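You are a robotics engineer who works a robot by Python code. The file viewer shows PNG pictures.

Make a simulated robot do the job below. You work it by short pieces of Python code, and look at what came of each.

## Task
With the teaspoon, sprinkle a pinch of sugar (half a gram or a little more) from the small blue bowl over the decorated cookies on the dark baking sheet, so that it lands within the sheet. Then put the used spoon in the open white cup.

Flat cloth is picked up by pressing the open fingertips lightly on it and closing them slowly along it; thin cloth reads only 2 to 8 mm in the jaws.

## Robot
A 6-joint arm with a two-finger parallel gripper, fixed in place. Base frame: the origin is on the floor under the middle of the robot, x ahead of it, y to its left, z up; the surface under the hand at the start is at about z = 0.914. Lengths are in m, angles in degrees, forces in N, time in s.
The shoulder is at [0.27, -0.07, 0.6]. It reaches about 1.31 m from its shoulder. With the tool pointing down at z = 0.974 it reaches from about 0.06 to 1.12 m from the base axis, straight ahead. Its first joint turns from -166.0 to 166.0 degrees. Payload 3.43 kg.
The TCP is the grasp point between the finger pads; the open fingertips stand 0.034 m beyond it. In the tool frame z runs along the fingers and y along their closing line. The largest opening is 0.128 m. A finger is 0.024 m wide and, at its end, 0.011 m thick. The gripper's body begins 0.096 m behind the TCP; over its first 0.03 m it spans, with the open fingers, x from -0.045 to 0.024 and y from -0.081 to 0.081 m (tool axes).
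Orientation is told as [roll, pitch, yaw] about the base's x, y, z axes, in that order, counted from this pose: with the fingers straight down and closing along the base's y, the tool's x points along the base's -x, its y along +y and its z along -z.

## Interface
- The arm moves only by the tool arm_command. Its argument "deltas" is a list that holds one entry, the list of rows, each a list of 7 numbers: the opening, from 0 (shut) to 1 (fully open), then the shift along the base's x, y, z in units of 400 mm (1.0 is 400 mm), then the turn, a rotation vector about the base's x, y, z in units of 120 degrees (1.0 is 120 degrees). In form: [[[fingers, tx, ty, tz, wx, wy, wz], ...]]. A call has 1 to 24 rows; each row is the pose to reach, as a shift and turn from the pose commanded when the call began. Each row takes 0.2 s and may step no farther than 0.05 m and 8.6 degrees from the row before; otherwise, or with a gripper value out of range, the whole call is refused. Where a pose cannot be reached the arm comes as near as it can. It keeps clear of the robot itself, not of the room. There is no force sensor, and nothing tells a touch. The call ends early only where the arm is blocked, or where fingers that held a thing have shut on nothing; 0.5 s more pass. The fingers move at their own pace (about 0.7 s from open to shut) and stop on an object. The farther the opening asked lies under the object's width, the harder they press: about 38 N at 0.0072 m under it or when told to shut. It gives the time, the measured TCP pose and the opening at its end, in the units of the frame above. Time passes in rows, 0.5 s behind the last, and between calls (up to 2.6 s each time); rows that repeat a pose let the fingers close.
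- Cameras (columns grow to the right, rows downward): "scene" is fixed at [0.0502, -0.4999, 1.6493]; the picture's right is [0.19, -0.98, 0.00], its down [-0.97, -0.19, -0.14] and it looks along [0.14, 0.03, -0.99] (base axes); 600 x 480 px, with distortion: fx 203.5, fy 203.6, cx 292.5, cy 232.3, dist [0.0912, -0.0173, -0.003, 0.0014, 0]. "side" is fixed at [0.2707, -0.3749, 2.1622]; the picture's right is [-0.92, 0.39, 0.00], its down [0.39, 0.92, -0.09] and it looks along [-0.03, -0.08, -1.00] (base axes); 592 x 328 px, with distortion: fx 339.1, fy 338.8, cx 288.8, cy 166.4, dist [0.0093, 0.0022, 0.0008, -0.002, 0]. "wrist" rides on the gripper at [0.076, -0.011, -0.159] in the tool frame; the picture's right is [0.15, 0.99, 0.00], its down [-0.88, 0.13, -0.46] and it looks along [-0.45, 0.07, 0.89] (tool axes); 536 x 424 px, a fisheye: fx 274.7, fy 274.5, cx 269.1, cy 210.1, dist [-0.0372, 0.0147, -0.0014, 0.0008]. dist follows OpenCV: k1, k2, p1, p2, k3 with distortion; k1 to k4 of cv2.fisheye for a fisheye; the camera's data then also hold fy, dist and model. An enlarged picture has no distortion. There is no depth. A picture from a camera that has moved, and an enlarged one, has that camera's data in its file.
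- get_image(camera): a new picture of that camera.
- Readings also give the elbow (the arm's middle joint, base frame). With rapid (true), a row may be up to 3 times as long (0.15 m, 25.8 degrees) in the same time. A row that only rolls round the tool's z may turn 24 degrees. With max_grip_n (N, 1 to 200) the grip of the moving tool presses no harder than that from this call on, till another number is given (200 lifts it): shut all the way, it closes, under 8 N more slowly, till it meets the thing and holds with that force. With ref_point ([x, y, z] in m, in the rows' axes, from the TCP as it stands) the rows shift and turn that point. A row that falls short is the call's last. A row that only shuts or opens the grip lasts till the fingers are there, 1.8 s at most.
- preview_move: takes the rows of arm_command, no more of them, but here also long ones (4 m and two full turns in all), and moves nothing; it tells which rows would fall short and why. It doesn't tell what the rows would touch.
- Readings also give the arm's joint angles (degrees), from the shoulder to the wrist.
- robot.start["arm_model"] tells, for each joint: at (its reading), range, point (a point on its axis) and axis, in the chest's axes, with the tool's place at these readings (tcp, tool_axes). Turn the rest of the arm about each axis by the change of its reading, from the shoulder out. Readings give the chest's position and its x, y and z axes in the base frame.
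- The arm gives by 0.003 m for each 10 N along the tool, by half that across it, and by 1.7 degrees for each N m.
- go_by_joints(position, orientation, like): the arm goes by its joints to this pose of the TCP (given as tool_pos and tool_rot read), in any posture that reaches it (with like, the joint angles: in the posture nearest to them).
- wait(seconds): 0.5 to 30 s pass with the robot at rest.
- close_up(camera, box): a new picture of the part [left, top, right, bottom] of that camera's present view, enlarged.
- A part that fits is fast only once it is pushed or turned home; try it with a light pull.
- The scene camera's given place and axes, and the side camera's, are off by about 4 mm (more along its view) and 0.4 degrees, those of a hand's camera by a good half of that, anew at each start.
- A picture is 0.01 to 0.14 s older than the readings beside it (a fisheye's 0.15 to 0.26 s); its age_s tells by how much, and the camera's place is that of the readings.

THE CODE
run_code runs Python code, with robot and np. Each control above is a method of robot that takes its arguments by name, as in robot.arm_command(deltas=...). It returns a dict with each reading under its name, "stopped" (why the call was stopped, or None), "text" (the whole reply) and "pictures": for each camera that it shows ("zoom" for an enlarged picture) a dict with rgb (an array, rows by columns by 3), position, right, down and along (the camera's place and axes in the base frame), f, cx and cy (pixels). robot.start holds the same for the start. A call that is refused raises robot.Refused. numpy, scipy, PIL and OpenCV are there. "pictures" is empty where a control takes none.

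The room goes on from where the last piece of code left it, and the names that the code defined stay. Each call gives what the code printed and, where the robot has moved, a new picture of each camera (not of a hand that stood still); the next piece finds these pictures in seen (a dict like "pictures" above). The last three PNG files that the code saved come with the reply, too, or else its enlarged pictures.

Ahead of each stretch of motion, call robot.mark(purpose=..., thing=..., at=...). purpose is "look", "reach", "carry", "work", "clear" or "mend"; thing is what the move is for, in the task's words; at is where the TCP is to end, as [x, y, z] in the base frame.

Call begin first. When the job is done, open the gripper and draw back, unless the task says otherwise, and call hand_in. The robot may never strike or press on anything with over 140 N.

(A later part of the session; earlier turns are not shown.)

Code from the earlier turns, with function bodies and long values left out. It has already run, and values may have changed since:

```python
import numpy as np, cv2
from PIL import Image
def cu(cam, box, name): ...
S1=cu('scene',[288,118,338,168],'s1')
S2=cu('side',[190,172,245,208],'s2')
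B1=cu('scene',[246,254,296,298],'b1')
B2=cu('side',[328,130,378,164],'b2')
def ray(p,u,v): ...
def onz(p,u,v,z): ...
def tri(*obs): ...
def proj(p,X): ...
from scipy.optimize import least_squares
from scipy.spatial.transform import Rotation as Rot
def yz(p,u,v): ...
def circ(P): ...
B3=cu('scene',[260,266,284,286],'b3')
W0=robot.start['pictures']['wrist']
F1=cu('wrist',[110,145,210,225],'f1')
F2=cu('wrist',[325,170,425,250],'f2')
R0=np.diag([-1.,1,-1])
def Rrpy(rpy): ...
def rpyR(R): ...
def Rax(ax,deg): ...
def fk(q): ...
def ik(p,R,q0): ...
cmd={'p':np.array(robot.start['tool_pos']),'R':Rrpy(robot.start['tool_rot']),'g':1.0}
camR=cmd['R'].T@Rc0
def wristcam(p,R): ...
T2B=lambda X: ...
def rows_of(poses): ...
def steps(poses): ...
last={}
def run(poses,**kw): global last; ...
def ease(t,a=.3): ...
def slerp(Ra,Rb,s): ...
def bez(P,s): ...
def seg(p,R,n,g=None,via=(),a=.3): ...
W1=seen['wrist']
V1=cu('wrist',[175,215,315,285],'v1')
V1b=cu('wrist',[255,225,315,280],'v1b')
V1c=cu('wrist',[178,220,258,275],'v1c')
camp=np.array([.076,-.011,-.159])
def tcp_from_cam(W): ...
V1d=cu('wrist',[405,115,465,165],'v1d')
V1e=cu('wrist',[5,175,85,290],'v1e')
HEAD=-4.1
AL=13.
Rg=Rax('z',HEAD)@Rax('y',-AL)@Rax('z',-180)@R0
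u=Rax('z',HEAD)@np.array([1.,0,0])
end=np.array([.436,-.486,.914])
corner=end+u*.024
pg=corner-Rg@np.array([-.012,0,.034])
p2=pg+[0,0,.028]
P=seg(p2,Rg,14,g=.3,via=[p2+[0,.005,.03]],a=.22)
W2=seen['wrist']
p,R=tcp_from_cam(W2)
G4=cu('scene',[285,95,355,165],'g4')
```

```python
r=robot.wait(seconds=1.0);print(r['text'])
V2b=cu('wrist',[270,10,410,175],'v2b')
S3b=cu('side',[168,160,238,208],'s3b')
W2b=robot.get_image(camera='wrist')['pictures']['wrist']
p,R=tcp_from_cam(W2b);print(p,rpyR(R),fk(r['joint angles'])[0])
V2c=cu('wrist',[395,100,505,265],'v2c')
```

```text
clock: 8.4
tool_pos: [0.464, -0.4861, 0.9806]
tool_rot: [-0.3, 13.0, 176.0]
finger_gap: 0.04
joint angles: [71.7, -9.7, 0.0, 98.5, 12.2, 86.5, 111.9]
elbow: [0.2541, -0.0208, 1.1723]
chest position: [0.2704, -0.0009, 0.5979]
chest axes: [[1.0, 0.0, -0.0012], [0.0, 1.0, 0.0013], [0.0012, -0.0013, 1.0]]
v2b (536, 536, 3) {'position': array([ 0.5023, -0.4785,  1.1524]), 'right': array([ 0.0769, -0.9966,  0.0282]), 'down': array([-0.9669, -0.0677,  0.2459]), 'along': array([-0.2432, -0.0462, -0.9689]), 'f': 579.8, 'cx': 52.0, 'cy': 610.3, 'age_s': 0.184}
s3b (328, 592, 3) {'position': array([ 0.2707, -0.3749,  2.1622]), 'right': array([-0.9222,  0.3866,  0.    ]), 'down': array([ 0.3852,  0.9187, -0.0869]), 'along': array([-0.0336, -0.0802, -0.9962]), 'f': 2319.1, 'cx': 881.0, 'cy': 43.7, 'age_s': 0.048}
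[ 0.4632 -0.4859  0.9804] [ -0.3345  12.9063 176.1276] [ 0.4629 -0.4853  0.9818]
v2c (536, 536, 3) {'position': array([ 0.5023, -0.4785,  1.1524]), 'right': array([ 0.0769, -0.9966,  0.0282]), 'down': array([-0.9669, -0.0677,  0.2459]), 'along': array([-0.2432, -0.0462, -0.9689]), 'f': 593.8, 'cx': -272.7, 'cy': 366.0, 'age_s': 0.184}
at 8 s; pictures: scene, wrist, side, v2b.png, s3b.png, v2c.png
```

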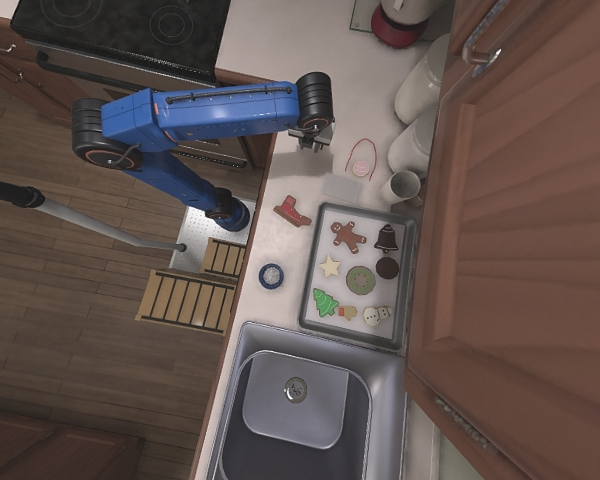

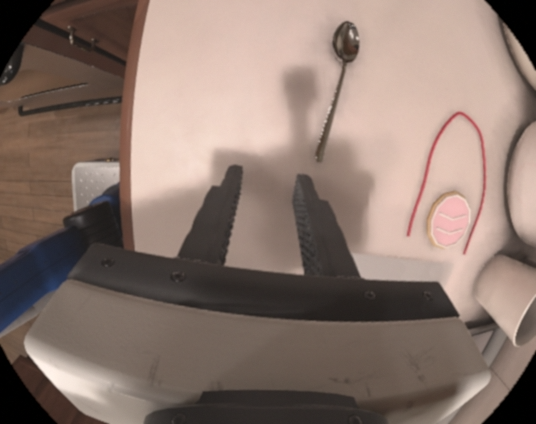

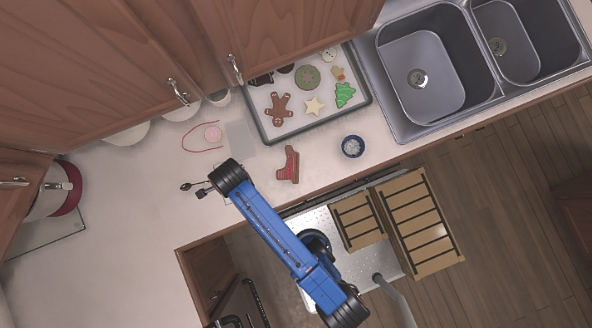

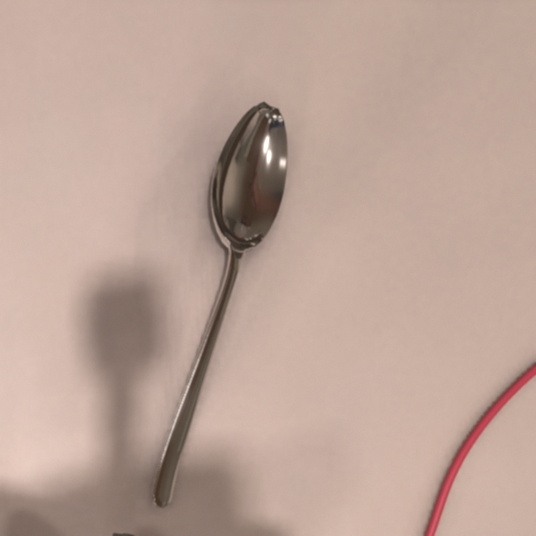

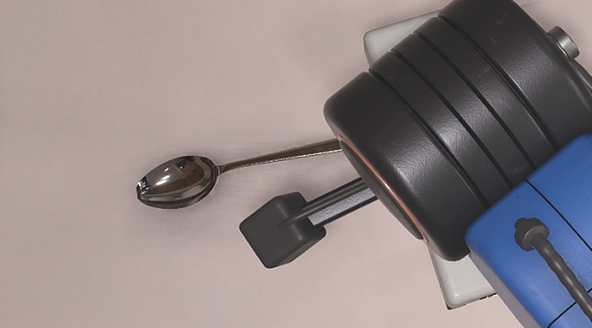

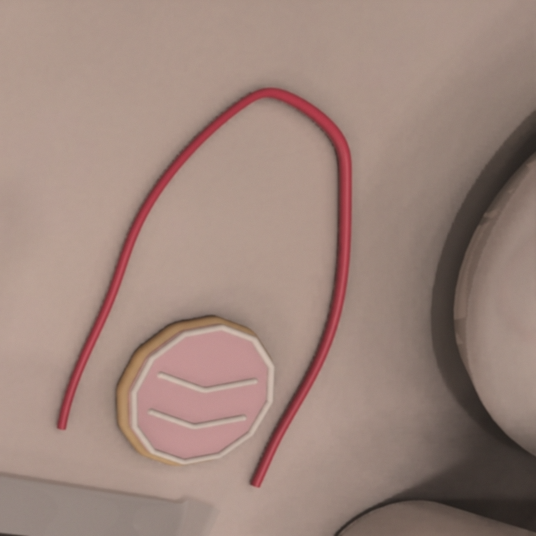

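```python
def cu(cam, box, name):
    p=robot.close_up(camera=cam, box=box)['pictures']['zoom']
    Image.fromarray(p['rgb']).save(name+'.png');return p
L1=cu('scene',[268,130,388,232],'l1')
L2=cu('side',[175,110,310,190],'l2')
L3=cu('wrist',[215,130,335,225],'l3')
```

```text
at 8 s; pictures: l1.png, l2.png, l3.png
```

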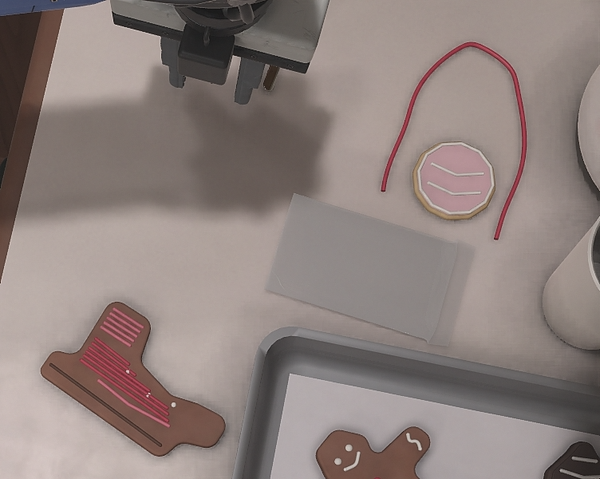

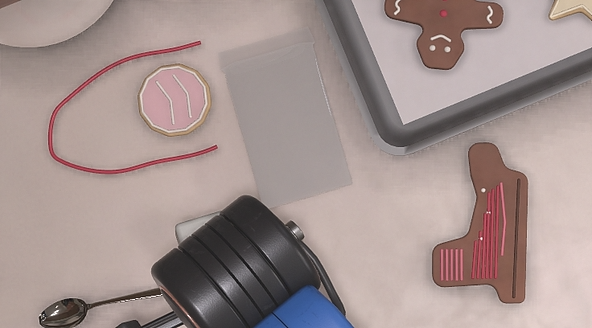

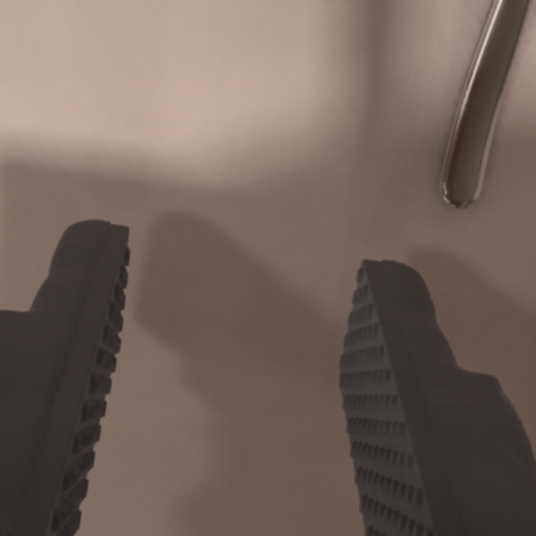

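```python
L4=cu('wrist',[455,235,535,355],'l4')
L5=cu('wrist',[320,12,375,75],'l5')
L6=cu('wrist',[90,10,200,245],'l6')
```

```text
at 8 s; pictures: l4.png, l5.png, l6.png
```

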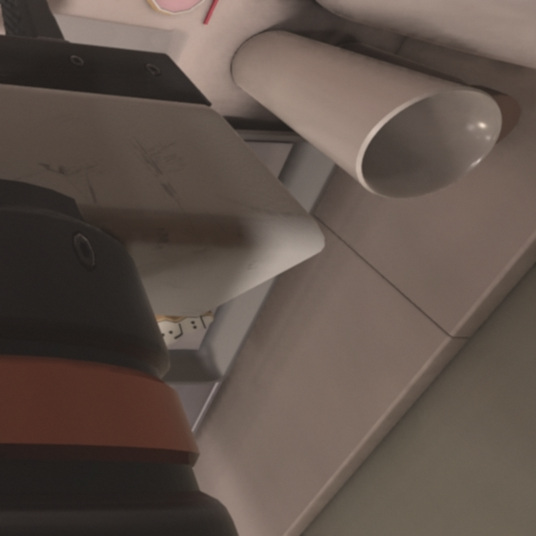

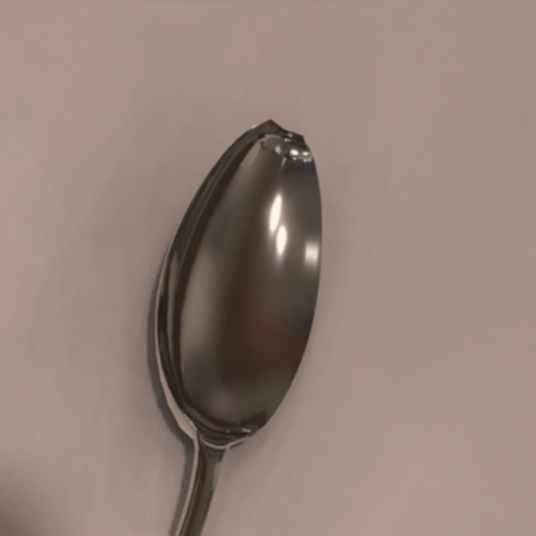

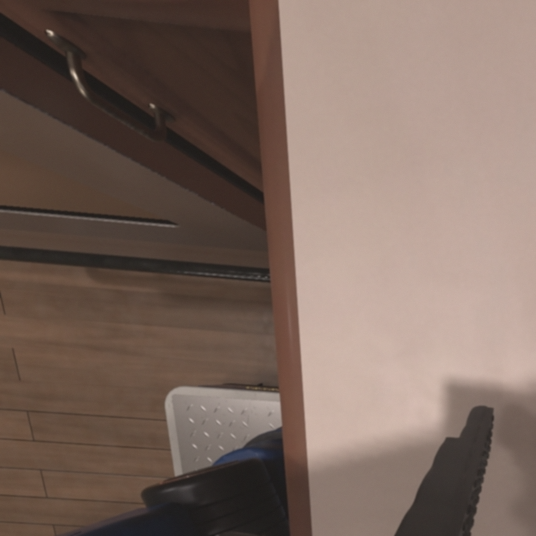

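```python
SC0=robot.start['pictures']['scene'];SD0=robot.start['pictures']['side']
def kind(p):
    if np.allclose(p['position'],SC0['position']): return 1
    if np.allclose(p['position'],SD0['position']): return 2
    return 0
def adj(p,x=None):
    x=CAL if x is None else x
    k=kind(p);d=x[6*k:6*k+6]
    M=np.stack([p['right'],p['down'],p['along']],1)
    c=dict(p);M2=M@Rot.from_rotvec(d[3:]).as_matrix()
    c.update(position=p['position']+M@d[:3],right=M2[:,0],down=M2[:,1],along=M2[:,2]);return c
feats={
 'str1':([(V2c,62,429),(L1,384,191),(L2,217,147)],(.002,.0007)),
 'str2':([(V2c,255,486),(L1,497,239),(L2,201,43)],(.002,.0007)),
 'pk1':([(V2c,207,390),(L1,455,175),(L2,172,98)],None),
 'pk2':([(V2c,196,426),(L1,451,195),(L2,188,93)],None),
 'd1':([(V1e,281,341),(L1,173,405),(L2,483,190)],None),
 'd3':([(V1e,288,254),(L1,128,371),(L2,481,238)],None),
 'b1':([(V1e,175,100),(L1,48,363),(L2,514,297)],None),
 'b2':([(V1e,174,338),(L1,161,445),(L2,518,179)],None),
 'cor':([(V1d,234,304),(W0,57,236),(SC0,288,83),(SD0,175,250)],(0,.0003)),
 'tip':([(V1b,423,268),(S1,328,71),(S2,122,226)],None),
 'end':([(V1c,49,254),(S1,238,407),(S2,459,118)],(.0015,.0007)),
 'tip2':([(L5,288,128),(S3b,137,191)],None),
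 'end2':([(L3,459,207),(G4,307,369)],(.002,.001)),
}
pads=[(F1,426,171,1,-1,.0639),(F1,426,298,-1,-1,.0639),(F2,128,143,1,1,.0639),(F2,90,260,-1,1,.0639),(L3,128,226,1,-1,.02),(L3,363,259,1,1,.02)]
edge=[(L6,277,0),(L6,312,535),(V1d,0,296),(V1d,234,304),(L1,58,10),(L1,0,285),(B1,70,0),(B1,0,303)]
def BA():
    names=list(feats);X0=np.concatenate([tri(*feats[n][0])[0] for n in names])
    sig=np.r_[[.0015]*3,[np.radians(.2)]*3,[.003,.003,.006],[np.radians(.35)]*3,[.003,.003,.006],[np.radians(.35)]*3]
    def res(x,show=False):
        r=list(x[:18]/sig);zt,dy,w,ey,es,dz=x[18:24]
        r+=[(zt-.914)/.005,dy/.001,(w-.012)/.0005,es/.01,dz/.0005]
        for i,n in enumerate(names):
            X=x[24+3*i:27+3*i]
            for p,u_,v_ in feats[n][0]:
                s=np.hypot(1.0,p['f']*(.002 if kind(p)==0 else .0005))
                e=proj(adj(p,x),X)[0]-[u_,v_];r+=list(e/s)
                if show and np.abs(e/s).max()>1.5: print('  big',n,kind(p),e)
            if feats[n][1]: r.append((X[2]-zt-feats[n][1][0])/feats[n][1][1])
        for p,u_,v_,sx,sy,h in pads:
            t,R=tcp_from_cam(p);e=proj(adj(p,x),t+R@[sx*w,sy*(h+dy),.034+dz])[0]-[u_,v_];r+=list(e/2.)
            if show: print('pad',e)
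        for p,u_,v_ in edge:
            q=onz(adj(p,x),u_,v_,zt);r.append((q[1]-ey-es*(q[0]-.5))/.0007)
        return np.array(r)
    s=least_squares(res,np.r_[np.zeros(18),.914,0,.012,-.352,0,0,X0],x_scale=.001)
    res(s.x,True);C=np.linalg.inv(s.jac.T@s.jac)
    print('cost',s.cost,len(s.fun)-len(s.x));print(s.x[:18].reshape(3,6),s.x[18:24],'sd zt',np.sqrt(C[18,18]))
    F={n:s.x[24+3*i:27+3*i] for i,n in enumerate(names)}
    for n in F: print(n,F[n])
    return s.x[:18],F,s.x[18]
CAL,FE,ZT=BA()
```

```text
big pk1 1 [ 1.77   -0.0068]
  big pk2 1 [ 2.0265 -1.0114]
  big end 2 [ 0.6785 -4.2059]
pad [-0.9775 -0.8784]
pad [-1.2725 -1.9553]
pad [-0.9457 -0.832 ]
pad [0.2111 2.2915]
pad [1.5357 0.7033]
pad [-0.8249  0.1013]
cost 33.18694546340719 61
[[ 0.0004  0.0001 -0.0018 -0.0005 -0.0019  0.0022]
 [ 0.0005 -0.0019  0.001  -0.0002  0.0125 -0.0057]
 [-0.0002  0.0006  0.0054 -0.0017 -0.0011 -0.0017]] [ 0.9131  0.0005  0.0117 -0.3548  0.0011  0.0001] sd zt 0.001023886993777925
str1 [ 0.4242 -0.6373  0.9149]
str2 [ 0.4028 -0.7315  0.9148]
pk1 [ 0.4464 -0.6918  0.9198]
pk2 [ 0.4303 -0.6913  0.9195]
d1 [ 0.2186 -0.5071  0.9231]
d3 [ 0.2372 -0.4681  0.9234]
b1 [ 0.2311 -0.4083  0.9239]
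b2 [ 0.1861 -0.5038  0.9234]
cor [ 0.7269 -0.355   0.9131]
tip [ 0.5758 -0.4965  0.9217]
end [ 0.4364 -0.4871  0.9145]
tip2 [ 0.628  -0.5522  0.9193]
end2 [ 0.4892 -0.5315  0.9152]
at 8 s; pictures: none, as the robot has not moved
```

```python
def up(p,box,k,name,pts=None,gain=1.):
    im=np.clip(p['rgb'][box[1]:box[3],box[0]:box[2]].astype(float)*gain,0,255).astype(np.uint8)
    im=cv2.resize(im,None,fx=k,fy=k,interpolation=cv2.INTER_CUBIC)
    if pts is not None:
        for q in pts: cv2.circle(im,(int(round((q[0]-box[0]+.5)*k-.5)),int(round((q[1]-box[1]+.5)*k-.5))),1,(0,255,0),-1)
    Image.fromarray(im).save(name+'.png');return im
def ortho(p,o,ex,ey,rx,ry,res=.0002):
    xs=np.arange(rx[0],rx[1],res);ys=np.arange(ry[1],ry[0],-res)
    Xg,Yg=np.meshgrid(xs,ys);Pw=o+Xg.reshape(-1,1)*ex+Yg.reshape(-1,1)*ey
    q=proj(adj(p),Pw).astype(np.float32).reshape(len(ys),len(xs),2)
    return cv2.remap(p['rgb'],q[...,0],q[...,1],cv2.INTER_CUBIC)
o=np.r_[FE['end'][:2],ZT];ex=FE['tip']-FE['end'];ex[2]=0;print(np.linalg.norm(ex));ex/=np.linalg.norm(ex);ez=np.array([0,0,1.]);ey=np.cross(ez,ex)
o2=np.r_[FE['end2'][:2],ZT];ex2=FE['tip2']-FE['end2'];ex2[2]=0;print(np.linalg.norm(ex2));ex2/=np.linalg.norm(ex2);ey2=np.cross(ez,ex2);print(np.degrees(np.arctan2(ex2[1],ex2[0])))
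ims=[ortho(S2,o+ez*.007,ex,ey,(-.01,.15),(-.02,.02)),ortho(S1,o+ez*.007,ex,ey,(-.01,.15),(-.02,.02)),ortho(V1,o,ex,ey,(-.01,.15),(-.025,.015)),ortho(S3b,o2+ez*.007,ex2,ey2,(-.01,.15),(-.02,.02)),ortho(V2b,o2,ex2,ey2,(-.01,.15),(-.02,.02))]
for i,im in enumerate(ims):
    y0=75 if i==2 else 100
    im[y0,::4]=(0,255,0)
    for s in range(0,15): im[y0-3:y0+4,50+50*s]=(255,255,0)
Image.fromarray(np.vstack(ims)).save('o.png')
```

```text
0.13978180891901665
0.14029465162216478
-8.460185002896122
at 8 s; pictures: o.png
```

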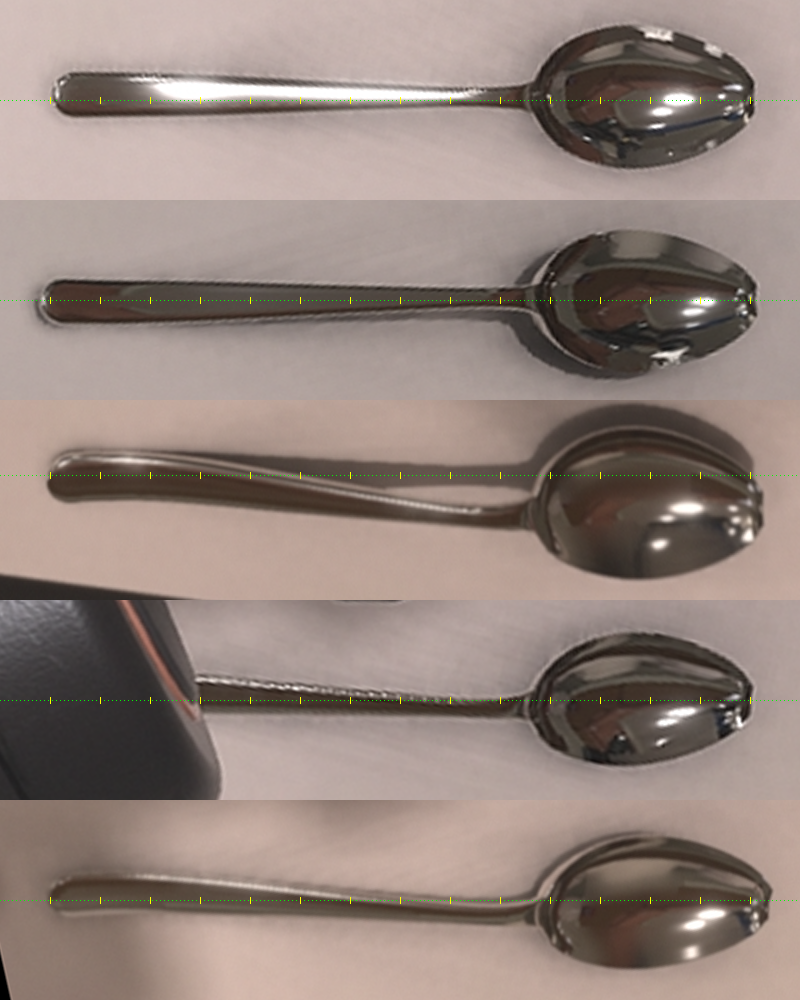

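```python
HEAD=-9.8;AL=12.
Rg=Rax('z',HEAD)@Rax('y',-AL)@Rax('z',-180)@R0
corner=o2+ex2*.027+ey2*.0018
pg=corner-Rg@np.array([-.012,0,.034]);print(pg)
p3=pg+[.0005,-.001,.001]
P=seg(p3,Rg,10,g=.2,via=[pg+[-.005,.004,.034],pg+[0,0,.028]],a=.3)
robot.mark(purpose='reach',thing='teaspoon',at=pg.tolist())
r=run(P)
def state():
    W=robot.get_image(camera='wrist')['pictures']['wrist'];p,R=tcp_from_cam(W)
    print('true',p,rpyR(R),'err',p-cmd['p'],Rot.from_matrix(R@cmd['R'].T).as_rotvec(degrees=True));return W,p,R
W3,p,R=state();print('corner',p+R@[-.012,0,.034],'want',corner)
V3=cu('wrist',[215,40,345,235],'v3')
V3b=cu('wrist',[235,150,305,230],'v3b')
G5=cu('scene',[305,125,345,160],'g5')
```

```text
[ 0.5208 -0.5345  0.9489]
max step (np.float64(0.017738611607266377), np.float64(0.8267118925151803)) 10
clock: 10.6
tool_pos: [0.5203, -0.5341, 0.9516]
tool_rot: [-0.1, 12.0, 170.2]
finger_gap: 0.0267
joint angles: [66.4, -3.9, 0.0, 96.1, 10.2, 81.2, 122.3]
elbow: [0.2709, -0.0724, 1.1731]
joints allow a turn about the tool's z of: [50.0, -290.0]
chest position: [0.2705, -0.0011, 0.5979]
chest axes: [[1.0, 0.0, -0.0013], [0.0, 1.0, 0.0016], [0.0013, -0.0016, 1.0]]
cmd [ 0.5213 -0.5355  0.9499] [  0.   12.  170.2]
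true [ 0.5205 -0.5329  0.9523] [ -0.2703  11.9674 170.2569] err [-0.0008  0.0026  0.0025] [ 0.2661 -0.0128  0.113 ]
corner [ 0.5159 -0.5319  0.9166] want [ 0.5162 -0.5337  0.9131]
at 11 s; pictures: scene, wrist, side, v3.png, v3b.png, g5.png
```

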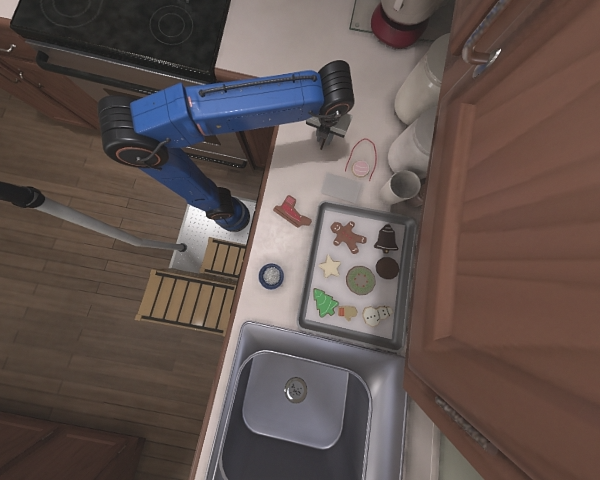

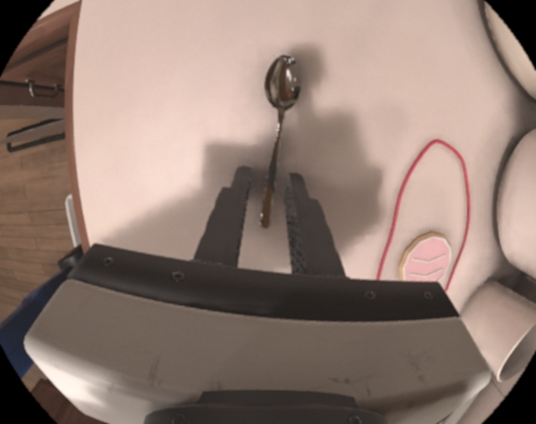

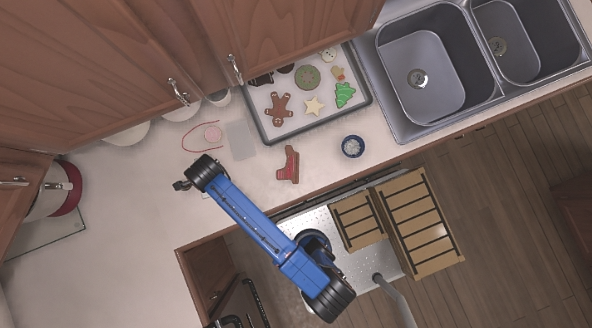

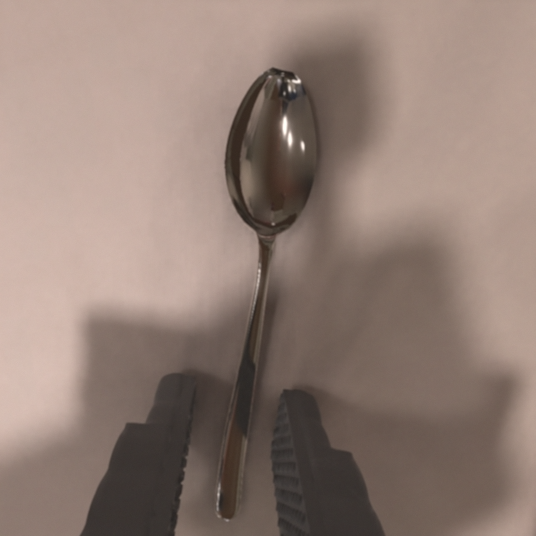

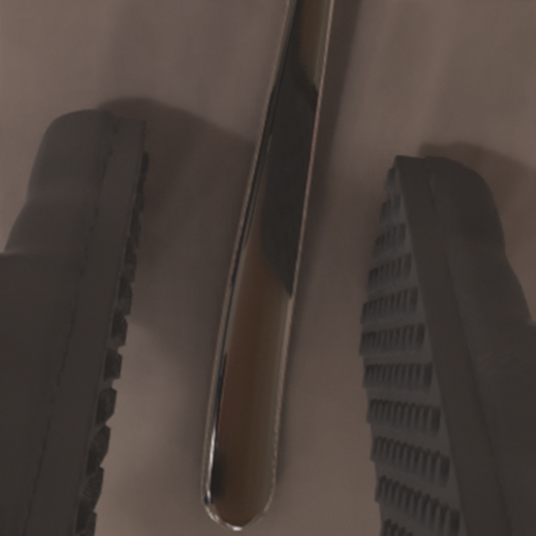

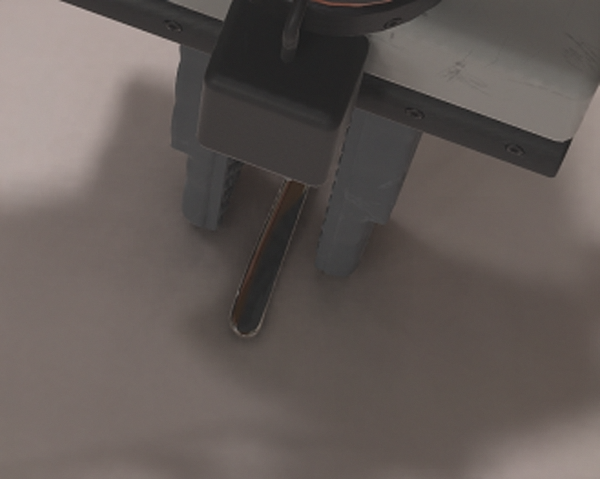

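```python
V3c=cu('wrist',[370,130,480,290],'v3c')
print(tri((adj(V3b),235,530),(adj(L3),459,207)),tri((adj(V3b),235,530),(adj(G5),243,337)),tri((adj(V3),284,70),(adj(L5),288,128)))
t,R=tcp_from_cam(W3)
pts=[t+R@[-.012,s*y,.034] for s in (1,-1) for y in (.0138,.0244)]
print(proj(adj(G5),pts))
up(G5,[160,160,400,350],3,'g5u',proj(adj(G5),pts),gain=1.8);
```

```text
(array([ 0.4893, -0.5307,  0.9141]), [0.0006, 0.0006]) (array([ 0.4896, -0.5314,  0.9138]), [0.0011, 0.0011]) (array([ 0.6266, -0.5509,  0.9223]), [0.0001, 0.0001])
[[307.4867 260.0051]
 [344.0976 273.358 ]
 [212.3188 225.2948]
 [175.8295 211.9862]]
at 11 s; pictures: v3c.png, g5u.png
```

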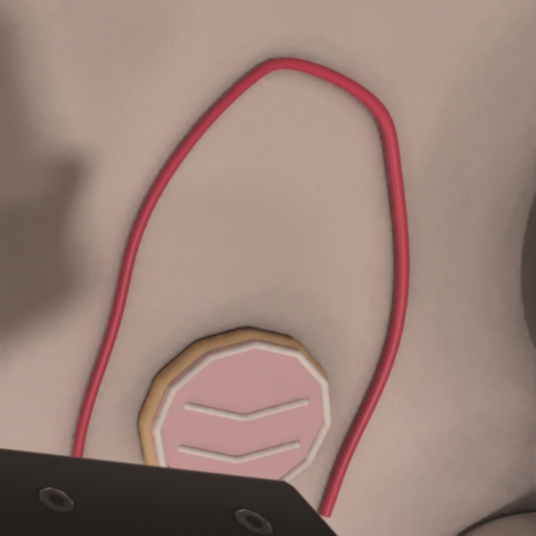

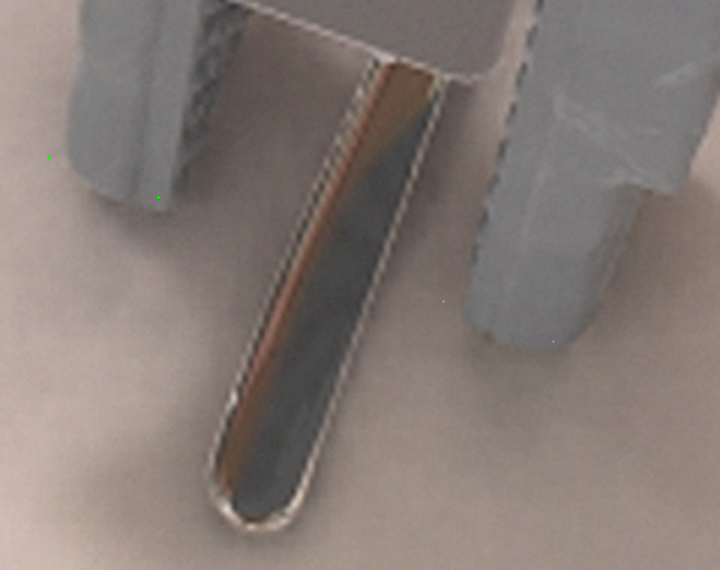

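```python
p4=cmd['p']+[0,-.0015,-.003]
P=[(.17,cmd['p']+[0,-.001,-.002],Rg),(.13,p4,Rg),(.1,p4,Rg),(0.,p4,Rg)]
r=run(P,max_grip_n=25)
W4,pG,RG=state();print('corner',pG+RG@[-.012,0,.034])
V4=cu('wrist',[215,40,345,235],'v4')
V4b=cu('wrist',[250,45,320,120],'v4b')
G6=cu('scene',[305,125,345,160],'g6')
```

```text
max step (np.float64(0.0022360679774997916), np.float64(1.0987228225178442e-15)) 4
clock: 12.0
tool_pos: [0.5209, -0.5346, 0.95]
tool_rot: [0.2, 12.0, 170.4]
finger_gap: 0.0068
joint angles: [66.4, -3.9, 0.0, 96.3, 10.0, 80.8, 122.2]
elbow: [0.2736, -0.0776, 1.1728]
joints allow a turn about the tool's z of: [50.0, -290.0]
chest position: [0.2704, -0.001, 0.5979]
chest axes: [[1.0, 0.0, -0.0012], [0.0, 1.0, 0.0015], [0.0012, -0.0015, 1.0]]
cmd [ 0.5213 -0.537   0.9469] [  0.   12.  170.2]
true [ 0.5206 -0.5363  0.9502] [  0.2565  11.7161 170.495 ] err [-0.0007  0.0007  0.0034] [-0.1999  0.322   0.2423]
corner [ 0.5158 -0.5356  0.9145]
at 12 s; pictures: scene, wrist, side, v4.png, v4b.png, g6.png
```

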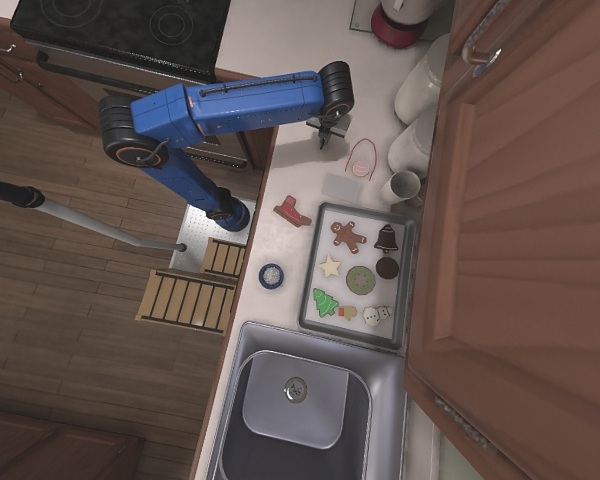

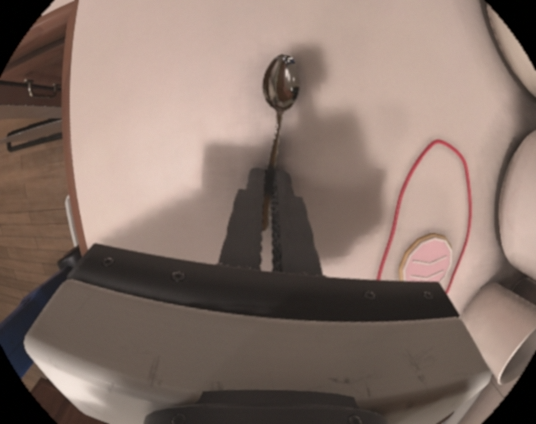

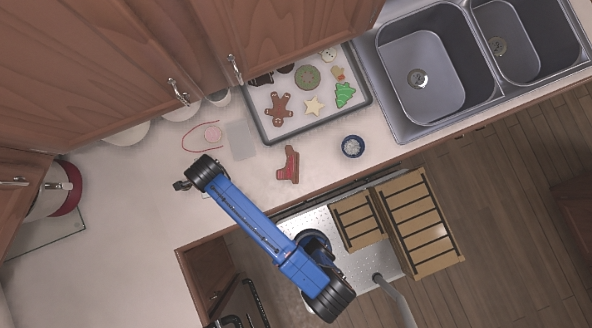

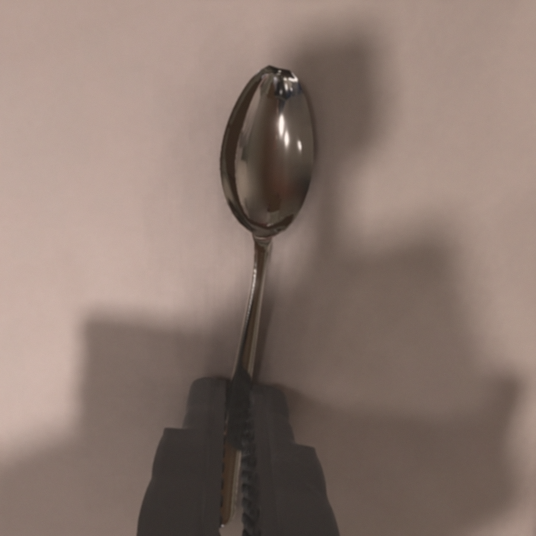

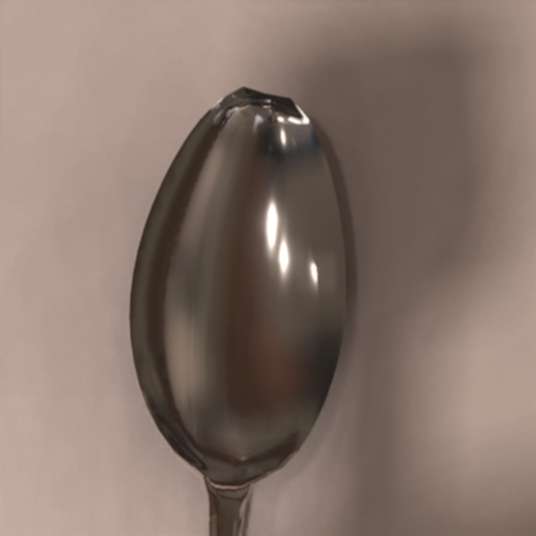

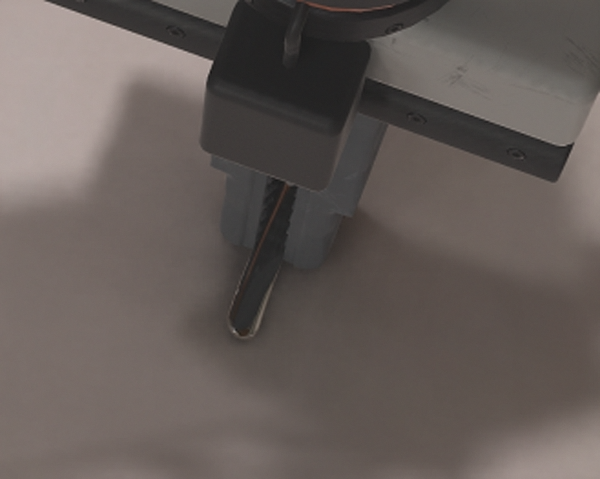

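```python
def Rhead(h,al=12.): return Rax('z',h)@Rax('y',-al)@Rax('z',-180)@R0
p5=np.array([.20,-.385,.992]);R5=Rhead(-72)
P=seg(p5,R5,14,g=0.,via=[cmd['p']+[0,0,.06],(.36,-.44,1.0)],a=.28)
print(robot.preview_move(deltas=rows_of(P))['text'])
q=last['joint angles']
for g,p,R in P[::3]+P[-1:]:
    q,e=ik(p,R,q);print(p,q.round(),fk(q)[2][3])
print(proj(wristcam(p5,R5),[[-.01,-.45,.914],[-.05,-.45,.955],[.03,-.45,.955],[-.01,-.41,.955]]),steps(P))
```

```text
every row is in reach
[ 0.5212 -0.537   0.9491] [ 66.  -3.   0.  96.  10.  81. 123.] [ 0.2737 -0.0793  1.1735]
[ 0.5028 -0.5262  0.9756] [ 67.  -6.   0.  96.   8.  82. 135.] [ 0.2644 -0.0577  1.1734]
[ 0.4206 -0.4816  0.9949] [ 74. -14.   0. 100.   6.  83. 147.] [0.2441 0.0167 1.1664]
[ 0.296  -0.4224  0.9962] [ 90. -22.   0. 106.   6.  86. 149.] [0.2699 0.1029 1.1469]
[ 0.2061 -0.3871  0.9923] [107. -25.   0. 108.   7.  87. 145.] [0.3273 0.1213 1.1377]
[ 0.2   -0.385  0.992] [108. -25.   0. 108.   7.  87. 144.] [0.3315 0.1207 1.1374]
[[451.9206 216.2232]
 [489.768  240.5438]
 [453.1634 211.2668]
 [455.4041 259.711 ]] (np.float64(0.048984302127455165), np.float64(6.170634920634927))
at 12 s; pictures: scene, wrist, side
```

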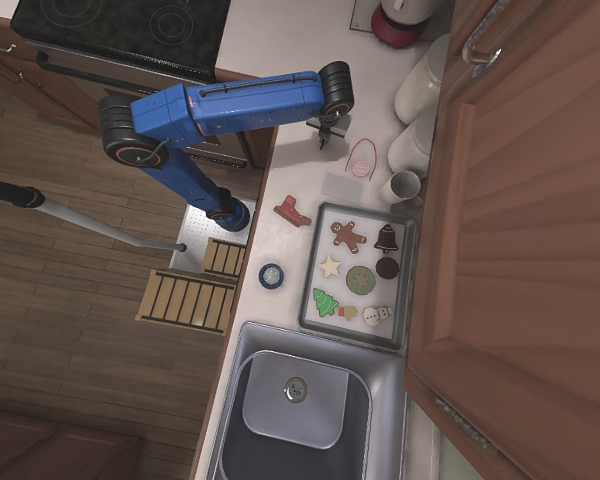

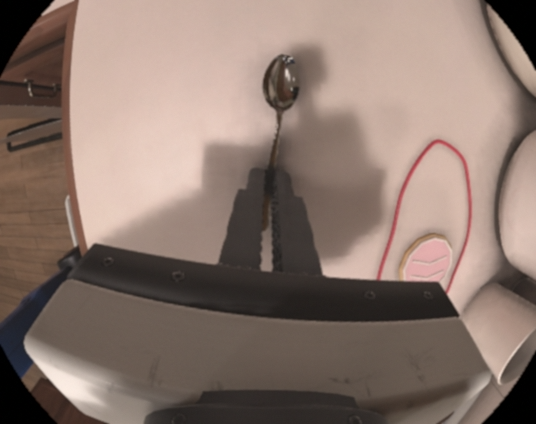

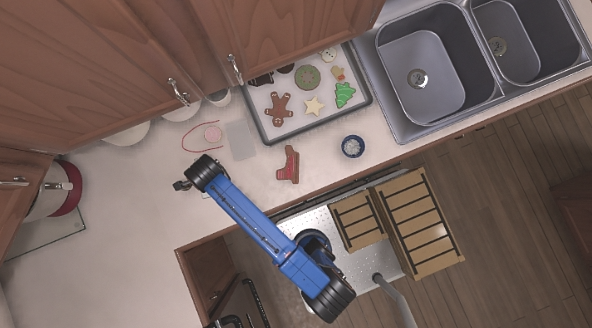

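```python
P=seg(p5,R5,15,g=0.,via=[cmd['p']+[0,0,.06],(.36,-.44,1.0)],a=.28)
robot.mark(purpose='carry',thing='teaspoon',at=[-.01,-.35,1.04])
r=run(P)
W5,p,R=state()
V5=cu('wrist',[215,40,345,235],'v5')
V5b=cu('wrist',[410,175,510,285],'v5b')
G7=cu('scene',[255,180,320,232],'g7')
```

```text
max step (np.float64(0.04601035656373818), np.float64(5.759259259259263)) 15
clock: 15.6
tool_pos: [0.2006, -0.3821, 0.9957]
tool_rot: [0.1, 11.7, 108.1]
finger_gap: 0.0068
joint angles: [108.1, -25.0, 0.0, 108.0, 6.8, 87.4, 144.1]
elbow: [0.3325, 0.1188, 1.1388]
joints allow a turn about the tool's z of: [20.0, -310.0]
chest position: [0.2704, -0.0005, 0.5979]
chest axes: [[1.0, 0.0, -0.0011], [0.0, 1.0, 0.0006], [0.0011, -0.0006, 1.0]]
cmd [ 0.2   -0.385  0.992] [ -0.  12. 108.]
true [ 0.2009 -0.3831  0.9947] [  0.163   11.6775 107.9845] err [0.0009 0.0019 0.0027] [ 0.2575  0.2513 -0.0489]
at 16 s; pictures: scene, wrist, side, v5.png, v5b.png, g7.png
```

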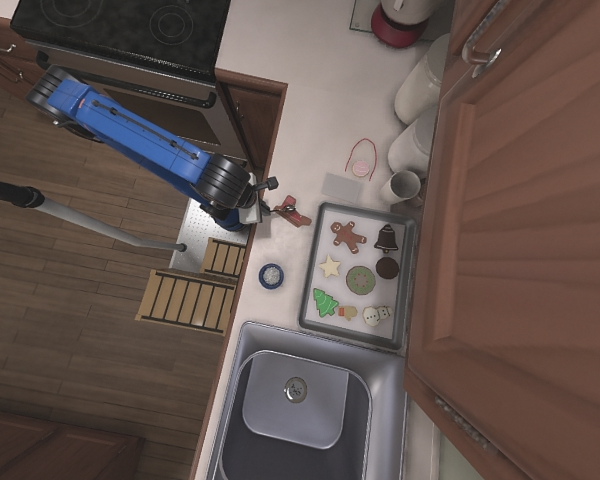

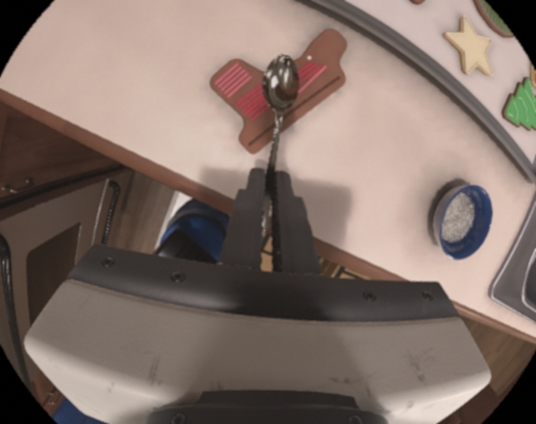

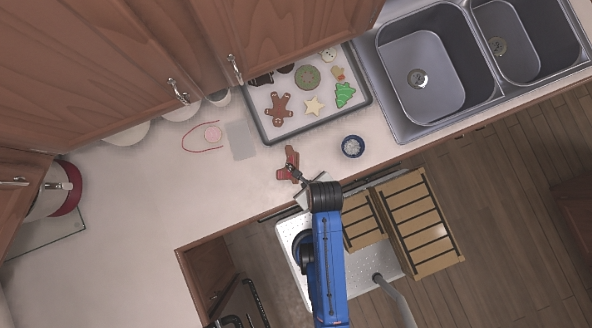

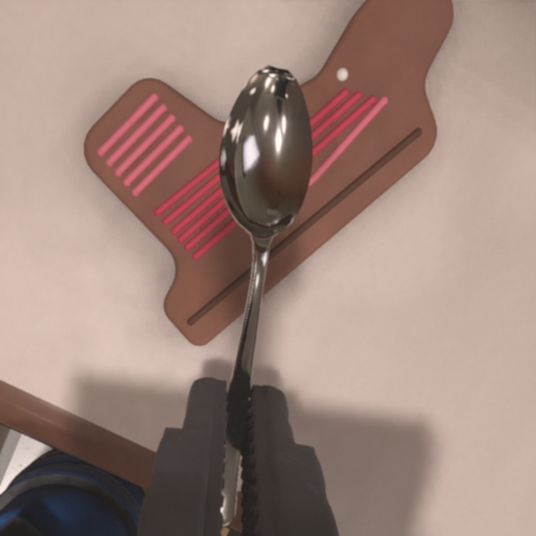

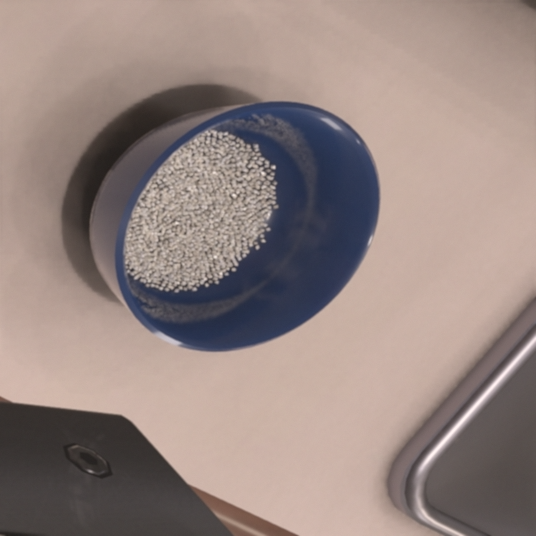

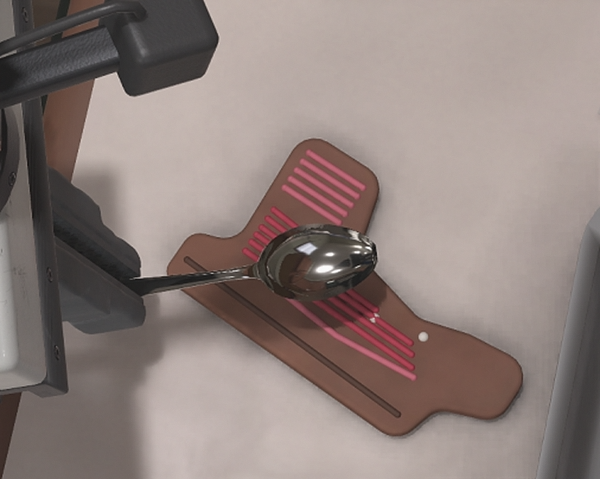

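```python
V5c=cu('wrist',[430,184,494,260],'v5c')
V5d=cu('wrist',[420,5,520,100],'v5d')
S5=cu('side',[270,145,315,190],'s5')
```

```text
at 16 s; pictures: v5c.png, v5d.png, s5.png
```

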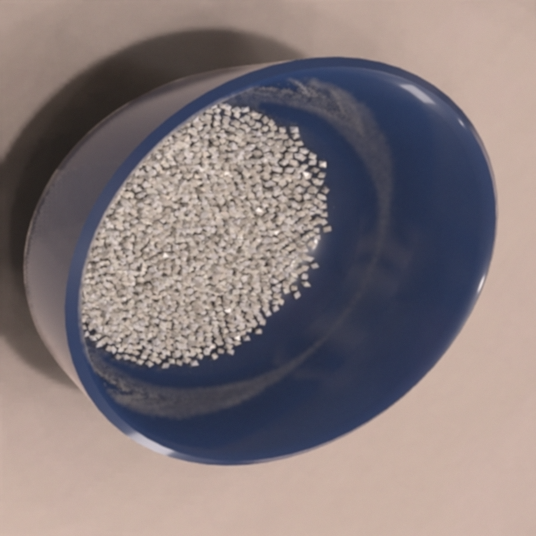

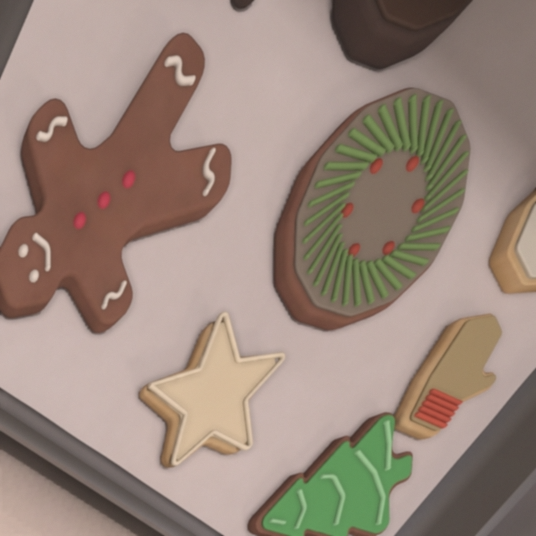

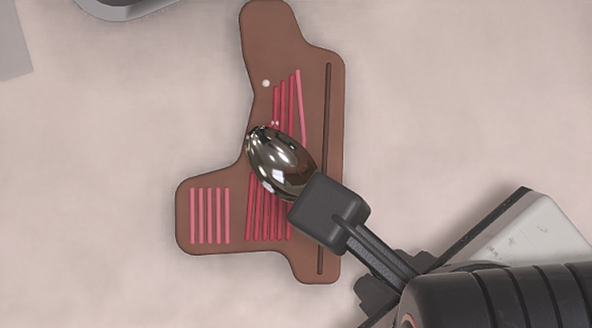

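```python
G8=cu('scene',[250,235,350,315],'g8')
S6=cu('side',[290,90,380,160],'s6')
V5e=cu('wrist',[250,45,320,120],'v5e')
```

```text
at 16 s; pictures: g8.png, s6.png, v5e.png
```

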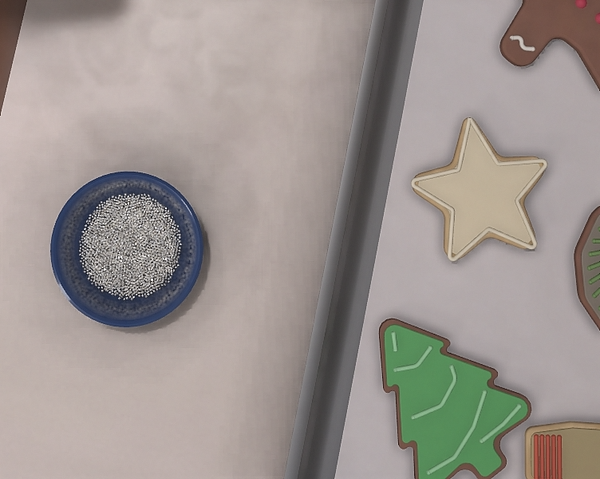

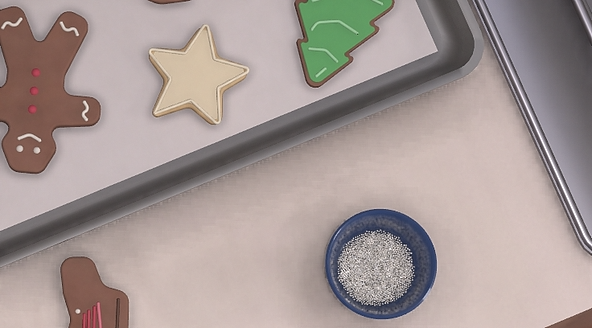

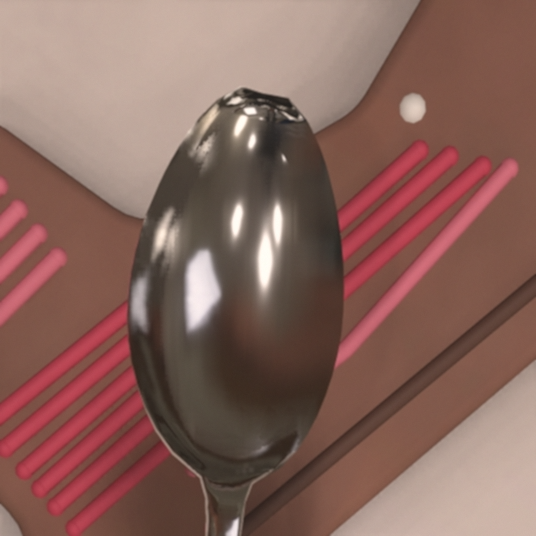

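```python
feats['st1']=([(G8,470,119),(S6,155,113),(V5d,150,387)],None)
feats['st2']=([(G8,414,181),(S6,219,123),(V5d,174,465)],None)
feats['st3']=([(G8,450,259),(S6,248,70),(V5d,250,447)],None)
feats['st4']=([(G8,535,247),(S6,206,26),(V5d,284,355)],None)
feats['st5']=([(G8,546,161),(S6,151,49),(V5d,224,315)],None)
feats['d1'][0].extend([(V5,342,74),(G7,423,337),(S5,265,83)])
feats['b1'][0].extend([(V5,190,322),(G7,186,259),(S5,320,274)])
feats['b2'][0].extend([(V5,420,130),(G7,400,416),(S5,329,63)])
feats['pk1'][0].append((V3c,245,416));feats['pk2'][0].append((V3c,238,459));feats['str2'][0].append((V3c,327,516))
feats['end2'][0].extend([(V3b,235,530),(G5,243,337)]);feats['tip2'][0].append((V3,284,70))
feats['tip5']=([(V5e,268,92),(G7,377,251),(S5,257,127)],None)
feats['neck5']=([(V5e,228,487),(G7,257,269)],None)
CAL,FE,ZT=BA()
def bluemask(p):
    im=p['rgb'].astype(int);m=((im[...,2]-im[...,0])>8).astype(np.uint8)
    c=max(cv2.findContours(m,cv2.RETR_EXTERNAL,cv2.CHAIN_APPROX_NONE)[0],key=cv2.contourArea)
    return cv2.convexHull(c)[:,0].astype(float)
def sugarhull(p,rimh):
    im=p['rgb'].astype(int);m=np.zeros(im.shape[:2],np.uint8);cv2.fillConvexPoly(m,rimh.astype(np.int32),1);m=cv2.erode(m,np.ones((15,15),np.uint8))
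    s=((im[...,0]>125)&(m>0)).astype(np.uint8);s2=cv2.morphologyEx(s,cv2.MORPH_CLOSE,np.ones((9,9),np.uint8))
    c=max(cv2.findContours(s2,cv2.RETR_EXTERNAL,cv2.CHAIN_APPROX_NONE)[0],key=cv2.contourArea)
    return cv2.convexHull(c)[:,0].astype(float)
def fitc(obs,x0):
    f=lambda x:np.concatenate([[np.linalg.norm(onz(adj(p),*q,x[2])[:2]-x[:2])-x[3] for q in H] for p,H in obs])
    s=least_squares(f,x0,x_scale=.001);return s.x,np.std(s.fun)
rims=[(p,bluemask(p)) for p in (V5c,B3,B2)]
RIM,e=fitc(rims,[-.01,-.45,.955,.042]);print('rim',RIM,e)
for p,H in rims: print(circ([onz(adj(p),*q,RIM[2]) for q in H]))
sg=[(p,sugarhull(p,H)) for p,H in rims[1:]]+[(V5c,np.array([(225,103),(268,112),(298,128),(326,163),(329,195),(330,230),(318,267),(299,297),(262,333),(232,354),(197,365),(165,368),(120,360),(88,338)],float))]
SUG,e=fitc(sg,[-.01,-.45,.925,.03]);print('sugar',SUG,e)
for p,H in sg: print(circ([onz(adj(p),*q,SUG[2]) for q in H]))
for z in (.914,.916,.918,.92,.925): print(z,[round(np.linalg.norm(onz(adj(V5c),*q,z)[:2]-RIM[:2]),4) for q in [(23,270),(30,225),(50,178),(90,130),(130,101),(30,315),(50,355),(180,76)]])
```

```text
big str2 0 [1.7467 2.9088]
  big pk1 0 [-4.1298 -1.9581]
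  big pk1 1 [1.8021 0.3876]
  big pk1 0 [2.646  2.8405]
  big pk2 0 [-4.0496 -1.65  ]
  big pk2 1 [ 2.2125 -0.7274]
  big b1 1 [2.0856 0.9895]
  big end 2 [ 0.992  -4.2986]
  big end2 0 [7.6114 1.6787]
  big tip5 2 [-3.7466  2.109 ]
pad [-0.5521 -1.1608]
pad [-1.1053 -2.0067]
pad [-1.6133  0.1335]
pad [-0.5974  3.5282]
pad [0.5606 0.7029]
pad [-0.3717  0.7385]
cost 71.62416790833612 110
[[ 0.0007  0.0005 -0.0026  0.0016 -0.0028  0.0003]
 [ 0.0003 -0.0017 -0.0021 -0.0012  0.0122 -0.0064]
 [-0.0004  0.0012  0.0045 -0.0013 -0.0009 -0.0024]] [ 0.9127  0.0007  0.0118 -0.354   0.0012  0.0003] sd zt 0.000944051203846262
str1 [ 0.4245 -0.6376  0.9146]
str2 [ 0.4038 -0.732   0.9138]
pk1 [ 0.4476 -0.6927  0.9173]
pk2 [ 0.4313 -0.6923  0.9174]
d1 [ 0.2181 -0.5071  0.9236]
d3 [ 0.2368 -0.468   0.924 ]
b1 [ 0.2301 -0.4086  0.9242]
b2 [ 0.1852 -0.5041  0.9237]
cor [ 0.7274 -0.3544  0.9128]
tip [ 0.5759 -0.496   0.9221]
end [ 0.4364 -0.4868  0.9145]
tip2 [ 0.627  -0.5509  0.9231]
end2 [ 0.4897 -0.5313  0.9145]
st1 [ 0.1017 -0.6282  0.926 ]
st2 [ 0.0592 -0.6015  0.9273]
st3 [ 0.0206 -0.6308  0.9288]
st4 [ 0.037  -0.6777  0.9279]
st5 [ 0.0857 -0.676   0.927 ]
tip5 [ 0.2349 -0.4834  0.9731]
neck5 [ 0.2197 -0.4419  0.9736]
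rim [-0.0086 -0.4483  0.9511  0.0428] 0.000350833251217242
(array([-0.0084, -0.4487]), np.float64(0.04265624948851984), np.float64(0.00018742170916677823))
(array([-0.0085, -0.4477]), np.float64(0.042726371206598286), np.float64(4.4230652238649045e-05))
(array([-0.0088, -0.4485]), np.float64(0.04288609259462713), np.float64(4.982328471332278e-05))
sugar [-0.0076 -0.4479  0.9307  0.0305] 0.0013286502608737293
(array([-0.0085, -0.4479]), np.float64(0.029926199312669727), np.float64(0.00044977321785649607))
(array([-0.0066, -0.4479]), np.float64(0.03113887824678977), np.float64(0.0015008451929045014))
(array([-0.009 , -0.4486]), np.float64(0.029661741290091113), np.float64(0.00031297517450243096))
0.914 [np.float64(0.026), np.float64(0.0234), np.float64(0.0231), np.float64(0.0251), np.float64(0.0281), np.float64(0.0301), np.float64(0.0356), np.float64(0.0332)]
0.916 [np.float64(0.0271), np.float64(0.025), np.float64(0.0247), np.float64(0.0264), np.float64(0.0289), np.float64(0.0306), np.float64(0.0354), np.float64(0.0334)]
0.918 [np.float64(0.0282), np.float64(0.0265), np.float64(0.0264), np.float64(0.0277), np.float64(0.0298), np.float64(0.0311), np.float64(0.0353), np.float64(0.0337)]
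0.92 [np.float64(0.0294), np.float64(0.0281), np.float64(0.0281), np.float64(0.0291), np.float64(0.0307), np.float64(0.0318), np.float64(0.0353), np.float64(0.034)]
0.925 [np.float64(0.0326), np.float64(0.032), np.float64(0.0322), np.float64(0.0327), np.float64(0.0334), np.float64(0.0337), np.float64(0.0358), np.float64(0.0354)]
at 16 s; pictures: none, as the robot has not moved
```

```python
up(V5c,[10,50,290,410],3,'u1',gain=1.3)
bc=np.r_[RIM[:2],.931];X_=np.array([1.,0,0]);Y_=np.array([0,1.,0])
ims=[ortho(p,bc,X_,Y_,(-.045,.045),(-.045,.045),.00016) for p in (B3,V5c,B2)]
Image.fromarray(np.hstack(ims)).save('o.png')
```

```text
at 16 s; pictures: u1.png, o.png
```

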